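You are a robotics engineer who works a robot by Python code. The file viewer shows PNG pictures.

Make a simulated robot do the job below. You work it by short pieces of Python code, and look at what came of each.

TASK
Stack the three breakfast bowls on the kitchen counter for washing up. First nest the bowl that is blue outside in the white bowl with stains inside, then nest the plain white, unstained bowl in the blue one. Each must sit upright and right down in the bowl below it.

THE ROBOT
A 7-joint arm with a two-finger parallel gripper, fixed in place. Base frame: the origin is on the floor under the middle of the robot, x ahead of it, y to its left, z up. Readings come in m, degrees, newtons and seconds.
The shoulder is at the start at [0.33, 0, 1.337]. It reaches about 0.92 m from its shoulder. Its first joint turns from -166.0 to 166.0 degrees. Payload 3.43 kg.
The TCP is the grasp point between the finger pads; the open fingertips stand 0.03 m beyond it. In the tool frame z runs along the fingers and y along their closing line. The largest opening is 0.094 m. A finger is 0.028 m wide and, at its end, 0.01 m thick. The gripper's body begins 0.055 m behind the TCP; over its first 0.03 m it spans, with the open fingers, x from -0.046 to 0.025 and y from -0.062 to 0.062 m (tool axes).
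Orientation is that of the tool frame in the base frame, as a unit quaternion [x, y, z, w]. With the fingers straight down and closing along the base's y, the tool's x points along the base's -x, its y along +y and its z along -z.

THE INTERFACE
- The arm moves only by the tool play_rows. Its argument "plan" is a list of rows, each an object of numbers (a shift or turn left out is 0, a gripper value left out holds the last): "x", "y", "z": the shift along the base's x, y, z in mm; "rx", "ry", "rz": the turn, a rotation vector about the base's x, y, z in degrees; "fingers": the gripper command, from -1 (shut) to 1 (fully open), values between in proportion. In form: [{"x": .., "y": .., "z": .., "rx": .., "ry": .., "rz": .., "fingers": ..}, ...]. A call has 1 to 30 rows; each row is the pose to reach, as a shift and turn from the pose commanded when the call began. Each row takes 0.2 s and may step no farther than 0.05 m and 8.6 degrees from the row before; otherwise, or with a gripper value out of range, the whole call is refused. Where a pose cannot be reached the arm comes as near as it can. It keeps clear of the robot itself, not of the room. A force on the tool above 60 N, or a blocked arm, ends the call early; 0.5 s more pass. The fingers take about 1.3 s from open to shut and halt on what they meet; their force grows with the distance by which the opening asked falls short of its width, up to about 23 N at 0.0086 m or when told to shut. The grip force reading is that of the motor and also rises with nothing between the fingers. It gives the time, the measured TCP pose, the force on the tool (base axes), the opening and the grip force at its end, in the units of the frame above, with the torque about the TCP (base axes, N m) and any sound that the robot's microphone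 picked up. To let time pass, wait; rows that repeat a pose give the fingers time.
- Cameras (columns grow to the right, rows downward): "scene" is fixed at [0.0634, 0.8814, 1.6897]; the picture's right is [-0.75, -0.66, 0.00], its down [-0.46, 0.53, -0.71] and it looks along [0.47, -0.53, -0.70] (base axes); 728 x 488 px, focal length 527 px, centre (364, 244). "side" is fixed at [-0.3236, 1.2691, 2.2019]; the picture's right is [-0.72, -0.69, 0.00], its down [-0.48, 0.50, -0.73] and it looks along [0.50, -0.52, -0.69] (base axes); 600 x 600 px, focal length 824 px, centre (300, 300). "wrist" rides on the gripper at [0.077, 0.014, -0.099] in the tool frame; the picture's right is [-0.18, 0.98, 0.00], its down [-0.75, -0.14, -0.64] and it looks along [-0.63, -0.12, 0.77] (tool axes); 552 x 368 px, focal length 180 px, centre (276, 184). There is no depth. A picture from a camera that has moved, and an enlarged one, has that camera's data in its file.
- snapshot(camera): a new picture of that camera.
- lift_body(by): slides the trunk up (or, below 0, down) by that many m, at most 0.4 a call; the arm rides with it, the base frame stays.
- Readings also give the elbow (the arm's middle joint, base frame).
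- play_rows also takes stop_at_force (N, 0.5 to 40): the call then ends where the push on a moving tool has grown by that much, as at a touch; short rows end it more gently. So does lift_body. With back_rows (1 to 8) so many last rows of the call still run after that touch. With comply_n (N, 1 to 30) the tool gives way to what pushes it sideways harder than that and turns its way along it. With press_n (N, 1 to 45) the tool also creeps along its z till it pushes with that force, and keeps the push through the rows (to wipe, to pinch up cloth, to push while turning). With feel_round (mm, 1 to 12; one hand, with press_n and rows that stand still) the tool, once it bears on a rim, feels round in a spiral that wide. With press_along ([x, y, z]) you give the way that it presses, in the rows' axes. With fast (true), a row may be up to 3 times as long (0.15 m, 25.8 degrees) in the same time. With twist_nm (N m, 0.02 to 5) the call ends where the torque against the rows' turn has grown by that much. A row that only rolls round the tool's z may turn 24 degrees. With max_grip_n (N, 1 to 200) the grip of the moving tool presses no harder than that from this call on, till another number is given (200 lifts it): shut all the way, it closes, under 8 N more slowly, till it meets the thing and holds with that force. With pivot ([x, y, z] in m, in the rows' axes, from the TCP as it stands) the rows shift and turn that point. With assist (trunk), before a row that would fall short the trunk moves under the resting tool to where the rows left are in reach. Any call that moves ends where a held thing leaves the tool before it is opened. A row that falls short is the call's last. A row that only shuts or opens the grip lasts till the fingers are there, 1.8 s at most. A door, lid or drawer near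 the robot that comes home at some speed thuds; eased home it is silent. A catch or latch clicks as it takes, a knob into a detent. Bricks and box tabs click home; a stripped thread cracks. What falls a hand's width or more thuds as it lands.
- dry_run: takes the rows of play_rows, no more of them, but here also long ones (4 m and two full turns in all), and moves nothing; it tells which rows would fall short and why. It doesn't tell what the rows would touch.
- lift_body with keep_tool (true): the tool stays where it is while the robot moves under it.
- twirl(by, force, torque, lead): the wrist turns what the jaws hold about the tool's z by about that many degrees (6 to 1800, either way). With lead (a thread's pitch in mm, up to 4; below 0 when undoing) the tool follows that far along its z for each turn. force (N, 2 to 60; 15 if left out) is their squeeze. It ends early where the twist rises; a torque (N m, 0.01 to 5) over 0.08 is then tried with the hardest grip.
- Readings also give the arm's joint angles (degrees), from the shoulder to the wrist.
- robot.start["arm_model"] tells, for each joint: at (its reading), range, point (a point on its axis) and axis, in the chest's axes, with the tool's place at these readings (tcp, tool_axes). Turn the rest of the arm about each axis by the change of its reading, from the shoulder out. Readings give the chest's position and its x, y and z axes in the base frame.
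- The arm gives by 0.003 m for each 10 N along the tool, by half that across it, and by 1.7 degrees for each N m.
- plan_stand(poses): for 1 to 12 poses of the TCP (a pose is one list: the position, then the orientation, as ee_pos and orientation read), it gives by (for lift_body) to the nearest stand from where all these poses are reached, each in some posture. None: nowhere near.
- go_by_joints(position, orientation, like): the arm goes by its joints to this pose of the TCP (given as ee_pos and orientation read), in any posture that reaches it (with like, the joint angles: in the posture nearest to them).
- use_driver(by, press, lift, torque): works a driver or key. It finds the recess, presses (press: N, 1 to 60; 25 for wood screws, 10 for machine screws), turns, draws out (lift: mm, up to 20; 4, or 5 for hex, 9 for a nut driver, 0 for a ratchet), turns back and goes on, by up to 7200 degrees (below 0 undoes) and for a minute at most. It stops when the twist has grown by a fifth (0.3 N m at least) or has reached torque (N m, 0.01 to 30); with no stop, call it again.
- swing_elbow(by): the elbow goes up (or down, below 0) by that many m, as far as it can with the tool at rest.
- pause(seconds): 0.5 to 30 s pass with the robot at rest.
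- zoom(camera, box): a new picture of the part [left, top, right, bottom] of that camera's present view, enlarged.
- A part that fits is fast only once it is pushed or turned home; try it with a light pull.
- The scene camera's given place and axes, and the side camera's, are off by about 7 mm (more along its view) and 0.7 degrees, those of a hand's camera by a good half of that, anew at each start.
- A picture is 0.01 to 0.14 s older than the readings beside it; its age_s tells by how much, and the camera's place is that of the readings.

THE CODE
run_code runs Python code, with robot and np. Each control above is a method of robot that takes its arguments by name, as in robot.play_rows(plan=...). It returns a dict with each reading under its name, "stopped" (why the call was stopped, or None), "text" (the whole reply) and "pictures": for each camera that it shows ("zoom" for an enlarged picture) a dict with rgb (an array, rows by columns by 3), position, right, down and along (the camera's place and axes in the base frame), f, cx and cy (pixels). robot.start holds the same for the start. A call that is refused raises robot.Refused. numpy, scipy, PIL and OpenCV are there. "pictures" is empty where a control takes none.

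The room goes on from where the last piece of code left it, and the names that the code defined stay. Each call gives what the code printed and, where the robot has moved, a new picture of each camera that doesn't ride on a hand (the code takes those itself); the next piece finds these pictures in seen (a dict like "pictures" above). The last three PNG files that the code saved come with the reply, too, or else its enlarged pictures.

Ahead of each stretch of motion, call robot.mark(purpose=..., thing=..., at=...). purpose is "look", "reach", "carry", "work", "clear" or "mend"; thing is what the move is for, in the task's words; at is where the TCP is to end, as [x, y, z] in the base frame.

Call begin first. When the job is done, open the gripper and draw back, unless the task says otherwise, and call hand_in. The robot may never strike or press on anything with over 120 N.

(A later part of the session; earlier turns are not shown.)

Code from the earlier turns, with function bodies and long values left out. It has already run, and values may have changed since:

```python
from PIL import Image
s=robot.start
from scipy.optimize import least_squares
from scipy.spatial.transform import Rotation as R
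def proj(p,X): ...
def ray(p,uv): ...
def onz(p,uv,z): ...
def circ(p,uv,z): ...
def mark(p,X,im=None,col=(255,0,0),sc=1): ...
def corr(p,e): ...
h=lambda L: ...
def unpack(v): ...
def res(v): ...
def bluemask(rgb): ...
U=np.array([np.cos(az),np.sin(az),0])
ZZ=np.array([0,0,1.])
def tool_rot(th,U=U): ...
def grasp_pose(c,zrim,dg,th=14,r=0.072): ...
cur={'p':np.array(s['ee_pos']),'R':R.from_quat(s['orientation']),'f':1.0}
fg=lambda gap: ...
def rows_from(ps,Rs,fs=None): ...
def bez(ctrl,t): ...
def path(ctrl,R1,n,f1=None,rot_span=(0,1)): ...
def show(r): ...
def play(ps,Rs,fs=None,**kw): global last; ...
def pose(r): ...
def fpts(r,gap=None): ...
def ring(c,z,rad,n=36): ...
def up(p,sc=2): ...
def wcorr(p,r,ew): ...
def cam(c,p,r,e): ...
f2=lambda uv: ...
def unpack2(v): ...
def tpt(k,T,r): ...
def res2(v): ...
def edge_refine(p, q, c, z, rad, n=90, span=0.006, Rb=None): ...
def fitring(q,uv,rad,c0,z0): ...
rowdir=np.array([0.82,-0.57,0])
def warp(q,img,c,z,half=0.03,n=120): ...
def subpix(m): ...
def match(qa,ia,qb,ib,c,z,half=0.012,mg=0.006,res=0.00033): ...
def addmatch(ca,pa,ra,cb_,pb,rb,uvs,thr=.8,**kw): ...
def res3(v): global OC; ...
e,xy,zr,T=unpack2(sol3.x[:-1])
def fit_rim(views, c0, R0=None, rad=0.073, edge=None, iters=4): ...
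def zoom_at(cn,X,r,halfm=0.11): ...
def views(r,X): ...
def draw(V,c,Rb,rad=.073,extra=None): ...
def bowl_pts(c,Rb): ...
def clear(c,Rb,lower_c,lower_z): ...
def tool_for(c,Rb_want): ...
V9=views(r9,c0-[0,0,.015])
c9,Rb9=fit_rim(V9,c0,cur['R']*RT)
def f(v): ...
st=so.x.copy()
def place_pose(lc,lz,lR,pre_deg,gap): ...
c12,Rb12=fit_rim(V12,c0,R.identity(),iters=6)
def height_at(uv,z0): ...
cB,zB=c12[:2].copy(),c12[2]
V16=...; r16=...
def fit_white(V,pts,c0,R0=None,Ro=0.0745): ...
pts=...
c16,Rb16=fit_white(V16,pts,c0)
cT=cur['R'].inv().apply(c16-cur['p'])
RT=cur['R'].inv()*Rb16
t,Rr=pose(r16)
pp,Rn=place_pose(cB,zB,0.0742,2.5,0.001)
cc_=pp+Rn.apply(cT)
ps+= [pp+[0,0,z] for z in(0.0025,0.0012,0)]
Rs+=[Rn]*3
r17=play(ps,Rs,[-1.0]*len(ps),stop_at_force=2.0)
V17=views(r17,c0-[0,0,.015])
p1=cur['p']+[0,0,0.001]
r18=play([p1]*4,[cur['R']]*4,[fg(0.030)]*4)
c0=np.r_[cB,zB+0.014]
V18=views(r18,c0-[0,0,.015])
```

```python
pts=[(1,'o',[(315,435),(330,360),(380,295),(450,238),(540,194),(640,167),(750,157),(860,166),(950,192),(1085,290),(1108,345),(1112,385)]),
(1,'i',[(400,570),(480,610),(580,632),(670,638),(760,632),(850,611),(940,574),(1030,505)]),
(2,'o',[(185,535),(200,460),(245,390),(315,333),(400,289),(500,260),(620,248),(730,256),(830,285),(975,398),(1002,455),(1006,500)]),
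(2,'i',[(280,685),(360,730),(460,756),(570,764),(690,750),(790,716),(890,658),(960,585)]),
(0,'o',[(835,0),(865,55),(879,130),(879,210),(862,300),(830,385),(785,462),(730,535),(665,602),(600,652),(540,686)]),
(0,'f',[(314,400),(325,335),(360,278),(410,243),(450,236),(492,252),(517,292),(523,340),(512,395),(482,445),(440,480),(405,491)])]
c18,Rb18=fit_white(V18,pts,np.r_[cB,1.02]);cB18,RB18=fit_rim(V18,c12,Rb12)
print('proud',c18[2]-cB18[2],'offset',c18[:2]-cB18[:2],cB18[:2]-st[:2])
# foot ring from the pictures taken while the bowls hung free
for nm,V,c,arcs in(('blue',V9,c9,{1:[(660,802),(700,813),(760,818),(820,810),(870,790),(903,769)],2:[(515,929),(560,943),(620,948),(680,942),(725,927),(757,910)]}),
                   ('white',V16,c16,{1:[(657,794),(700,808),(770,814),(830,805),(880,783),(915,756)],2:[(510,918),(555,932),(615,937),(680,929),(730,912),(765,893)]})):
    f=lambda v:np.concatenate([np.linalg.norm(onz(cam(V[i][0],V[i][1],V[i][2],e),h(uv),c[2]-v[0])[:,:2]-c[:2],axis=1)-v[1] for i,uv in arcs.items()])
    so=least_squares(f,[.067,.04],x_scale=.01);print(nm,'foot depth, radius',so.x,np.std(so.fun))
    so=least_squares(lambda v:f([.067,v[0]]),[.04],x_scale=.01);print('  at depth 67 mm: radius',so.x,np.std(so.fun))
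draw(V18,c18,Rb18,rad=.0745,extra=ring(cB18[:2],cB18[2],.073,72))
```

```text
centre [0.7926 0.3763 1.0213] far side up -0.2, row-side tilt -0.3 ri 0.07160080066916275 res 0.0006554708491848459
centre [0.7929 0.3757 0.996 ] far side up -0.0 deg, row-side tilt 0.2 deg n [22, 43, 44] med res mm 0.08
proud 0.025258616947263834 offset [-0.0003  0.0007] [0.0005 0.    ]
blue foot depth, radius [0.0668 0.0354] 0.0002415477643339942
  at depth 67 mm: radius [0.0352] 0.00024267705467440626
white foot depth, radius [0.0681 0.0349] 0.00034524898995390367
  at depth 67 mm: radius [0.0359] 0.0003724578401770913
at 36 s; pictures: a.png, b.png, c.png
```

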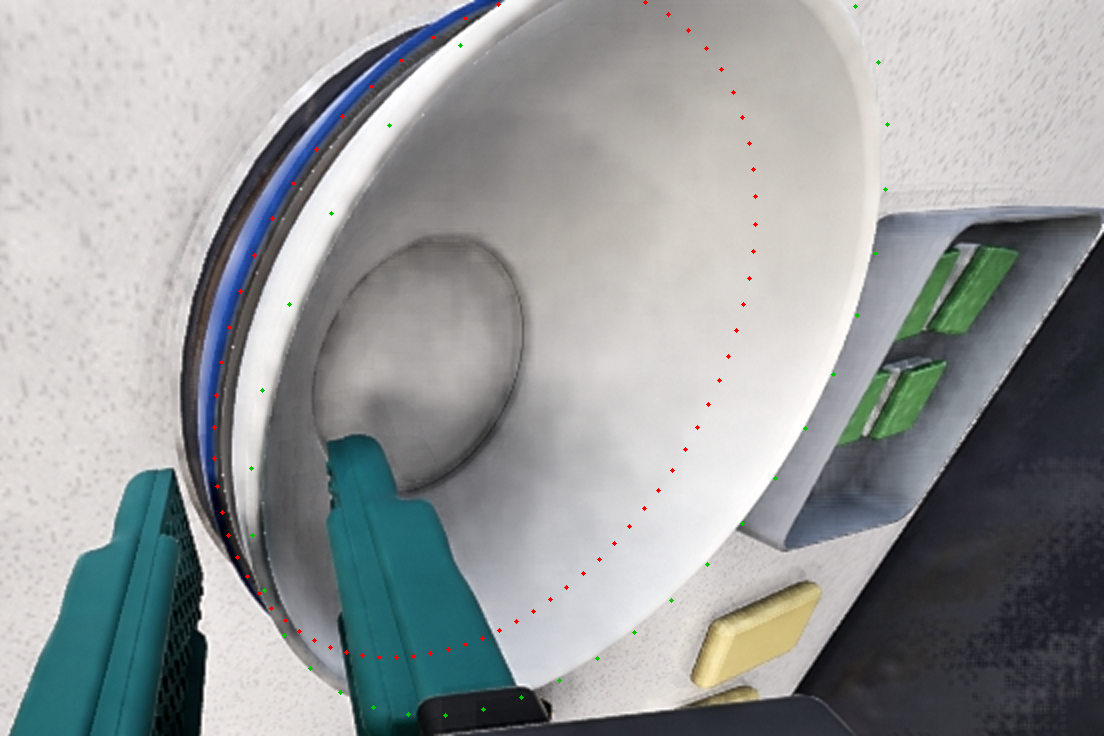

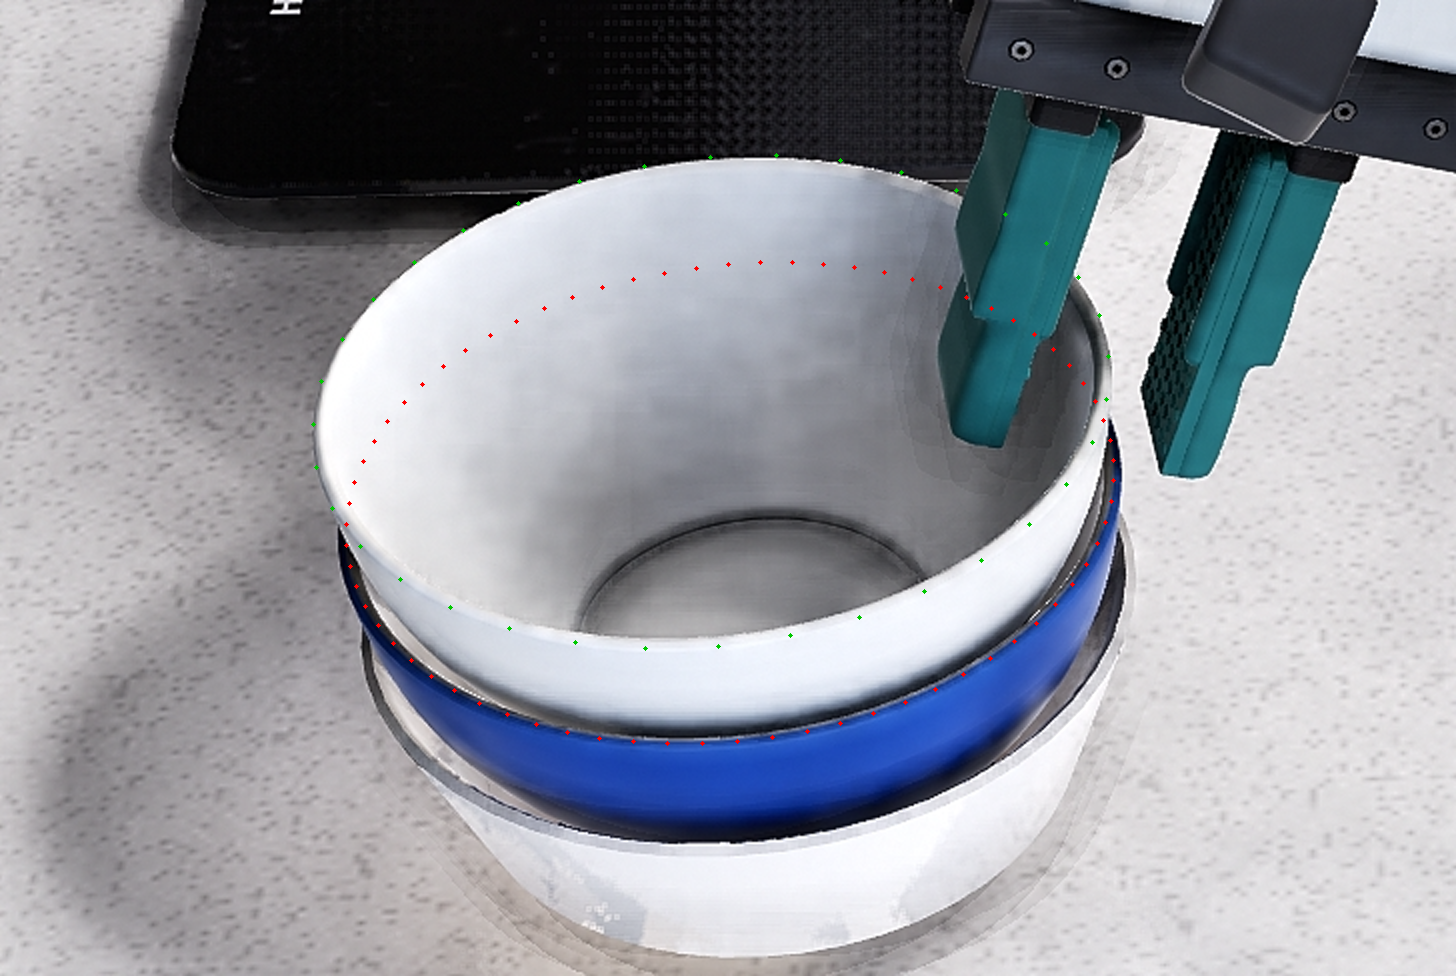

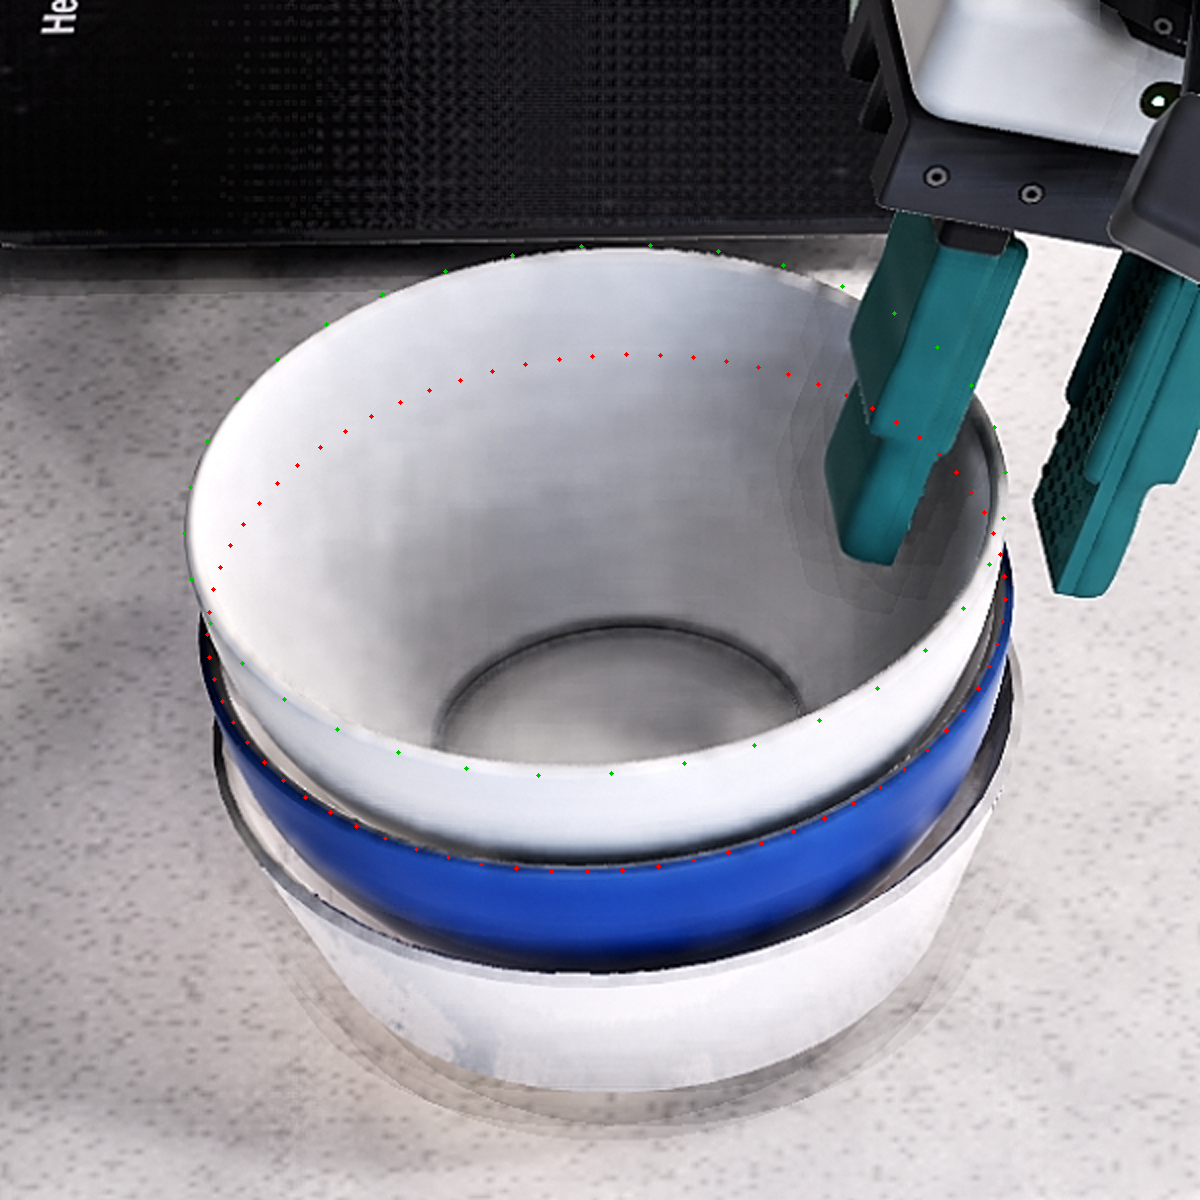

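```python
ax0=-cur['R'].apply([0,0,1])
pe=cur['p']+ZZ*0.12+U*0.10
robot.mark(purpose='clear',thing='stack of bowls',at=[float(a) for a in pe])
ps,Rs,_=path([cur['p']+ax0*0.08,pe],cur['R'],7)
r19=play(ps,Rs,[fg(0.030)]+[1.0]*6)
V19=views(r19,np.r_[cB,0.985])
fit_rim(V19[1:],cB18,RB18)
for nm,(cn,p,r) in zip(('a.png','b.png'),V19[1:]):
    q=cam(cn,p,r,e);im=mark(q,c18+Rb18.apply(ring([0,0],0,.0745)),up(p),(0,200,0),2);im=mark(q,ring(st[:2],st[2],st[3]),im,(255,0,0),2);Image.fromarray(im).save(nm)
now=robot.snapshot(camera='scene')['pictures']['scene']['rgb']
Image.fromarray(np.hstack([s['pictures']['scene']['rgb'][:,:380],now[:,:380]])).resize((1520,976),Image.LANCZOS).save('c.png')
```

```text
time_s: 37.9
ee_pos: [0.6908, 0.2307, 1.1511]
orientation: [0.298, 0.937, 0.175, 0.054]
ft_force: [1.5, -0.2, 0.6]
moment: [0.02, -0.02, -0.03]
finger_gap: 0.0942
finger_force: 0.0
joint angles: [31.0, 87.9, -84.8, 119.8, -101.1, 77.9, -55.4]
elbow: [0.6686, -0.1604, 1.3224]
joints allow a turn about the tool's z of: [240.0, -120.0]
trunk travel left (down, up): [-0.529, 0.081]
chest position: [0.3297, 0.0002, 1.3333]
chest axes: [[1.0, 0.0, -0.0002], [0.0, 1.0, 0.0], [0.0002, 0.0, 1.0]]
centre [0.7913 0.3768 0.9979] far side up -0.1 deg, row-side tilt 0.1 deg n [44, 46] med res mm 0.05
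at 38 s; pictures: scene, side, a.png, b.png, c.png
```

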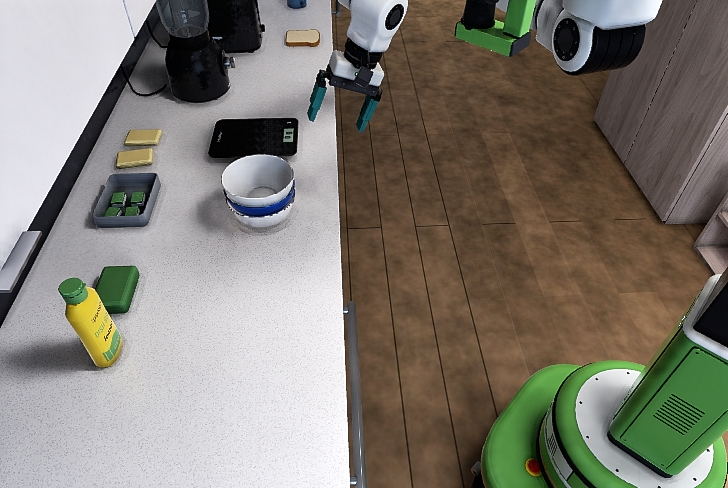

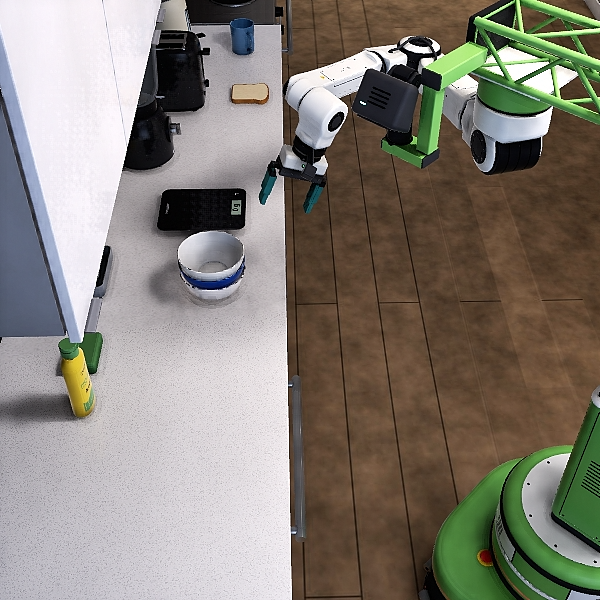

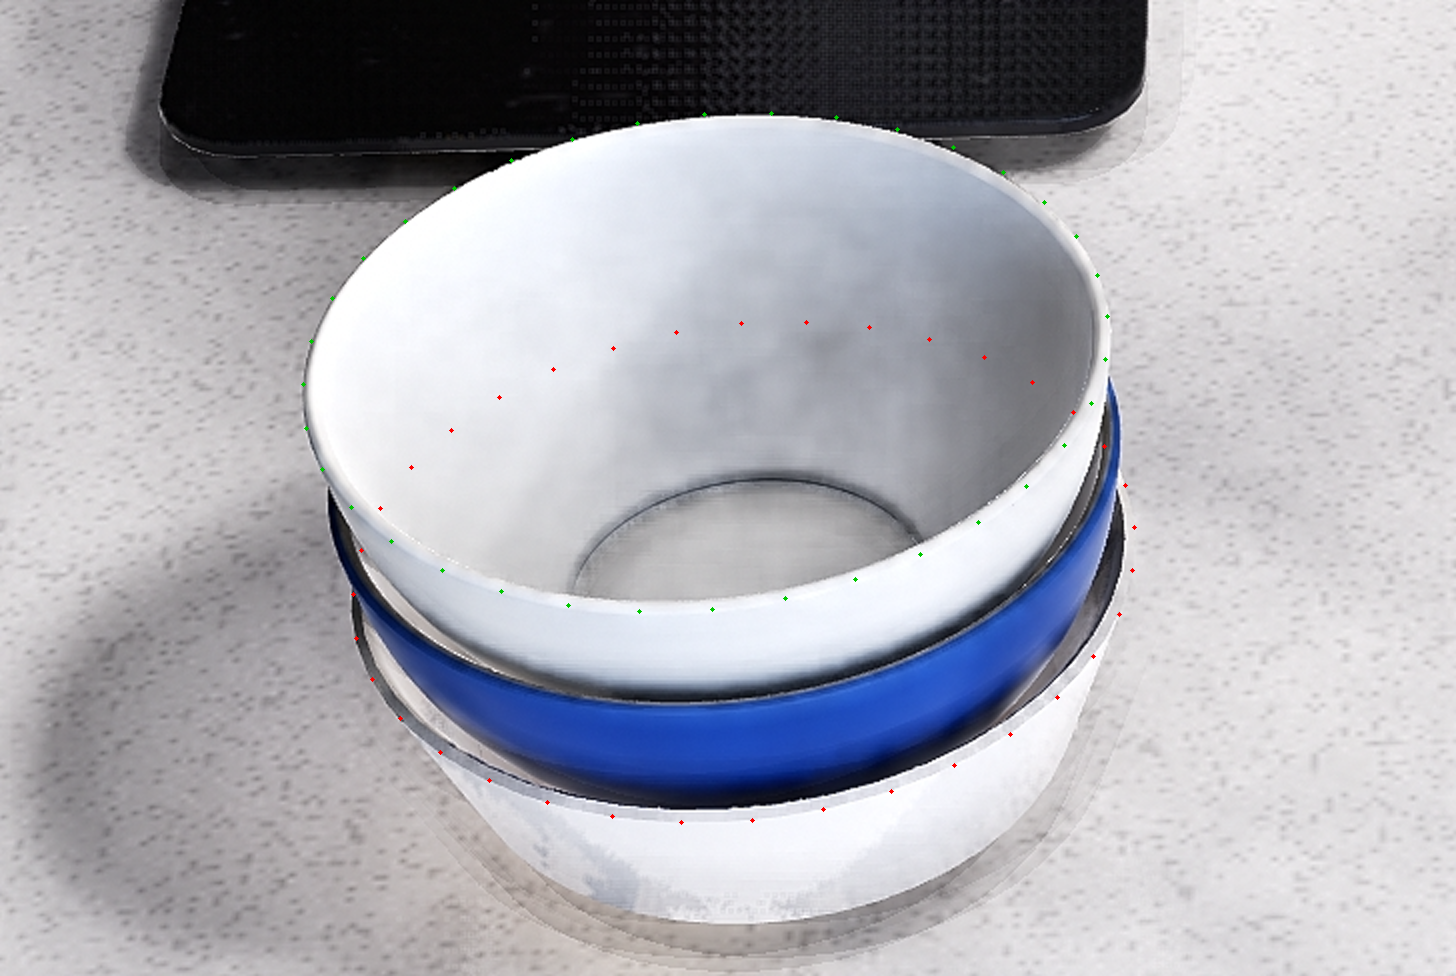

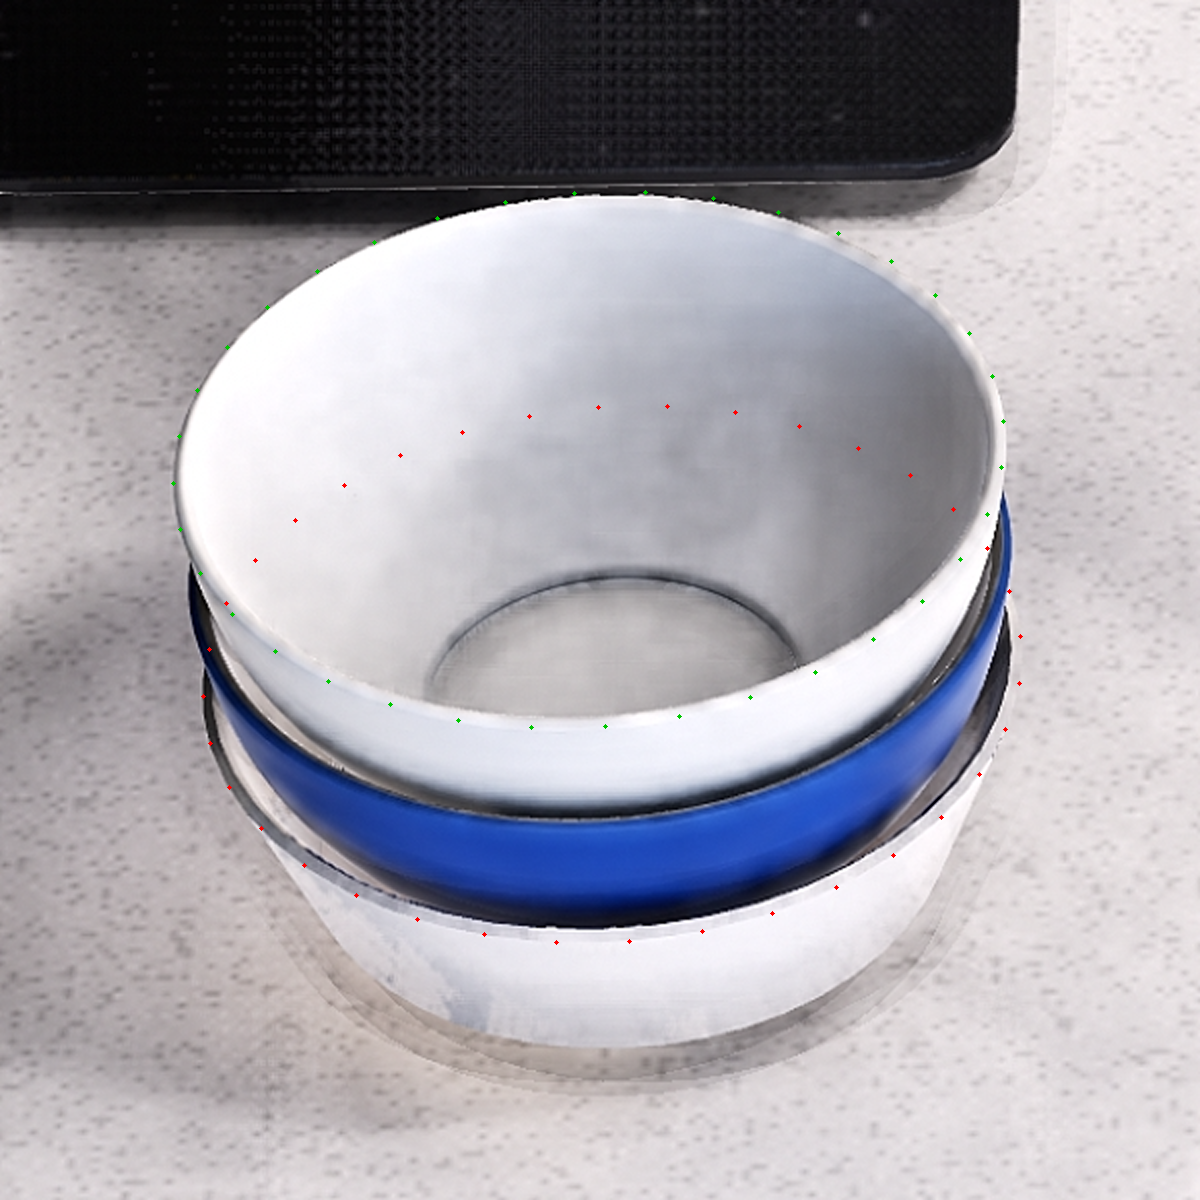

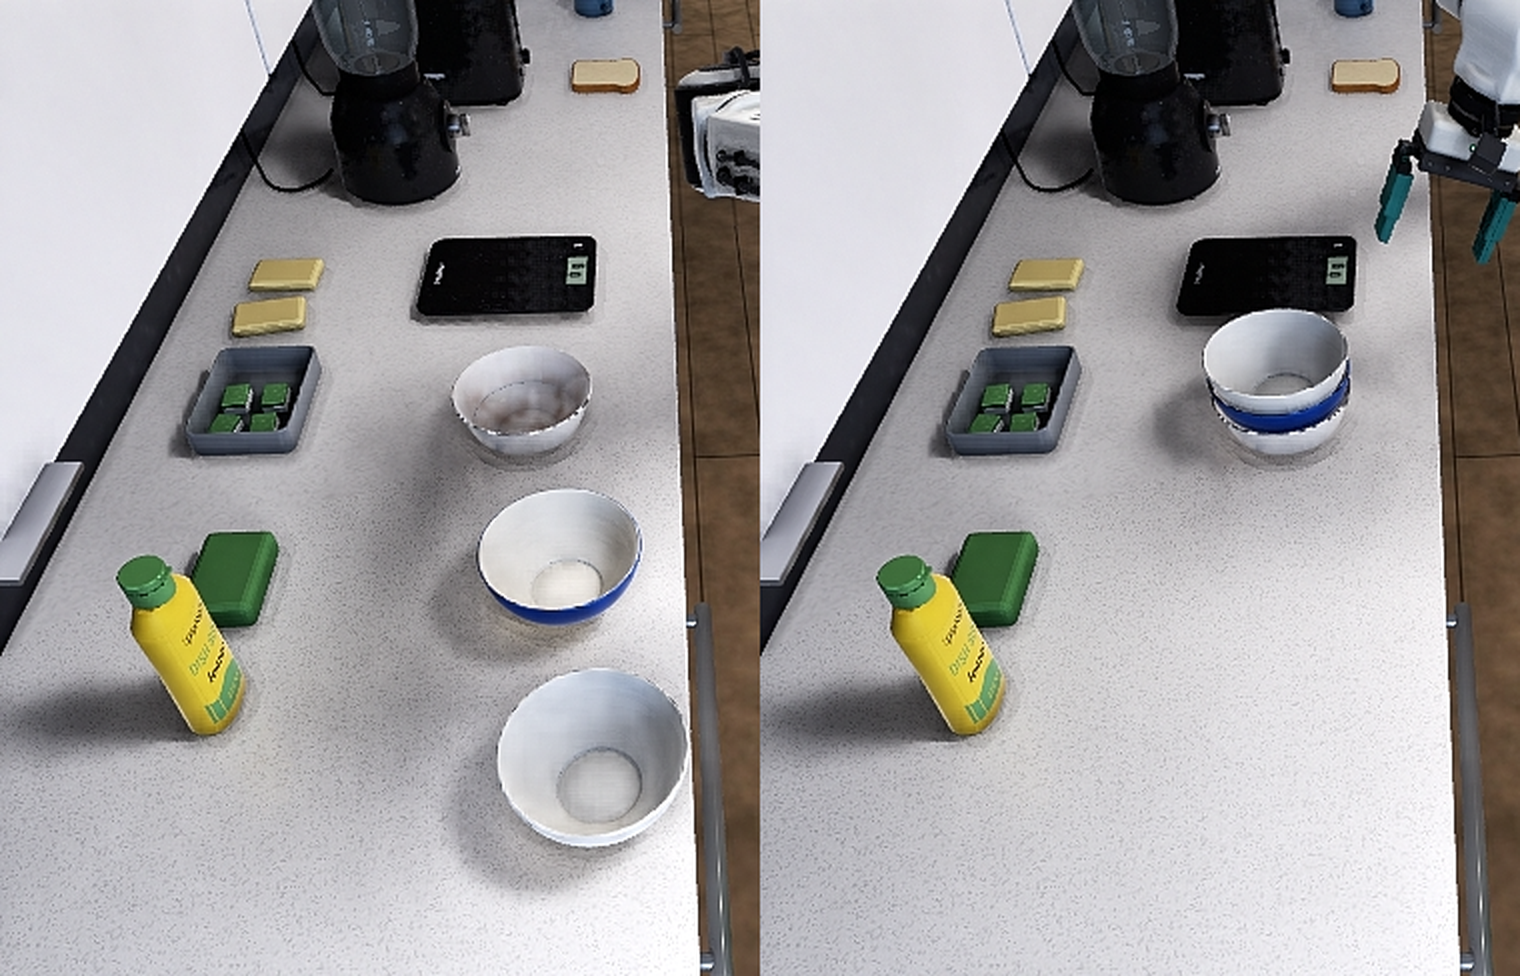

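Request:
hand_in()

```text
Handed in.
```

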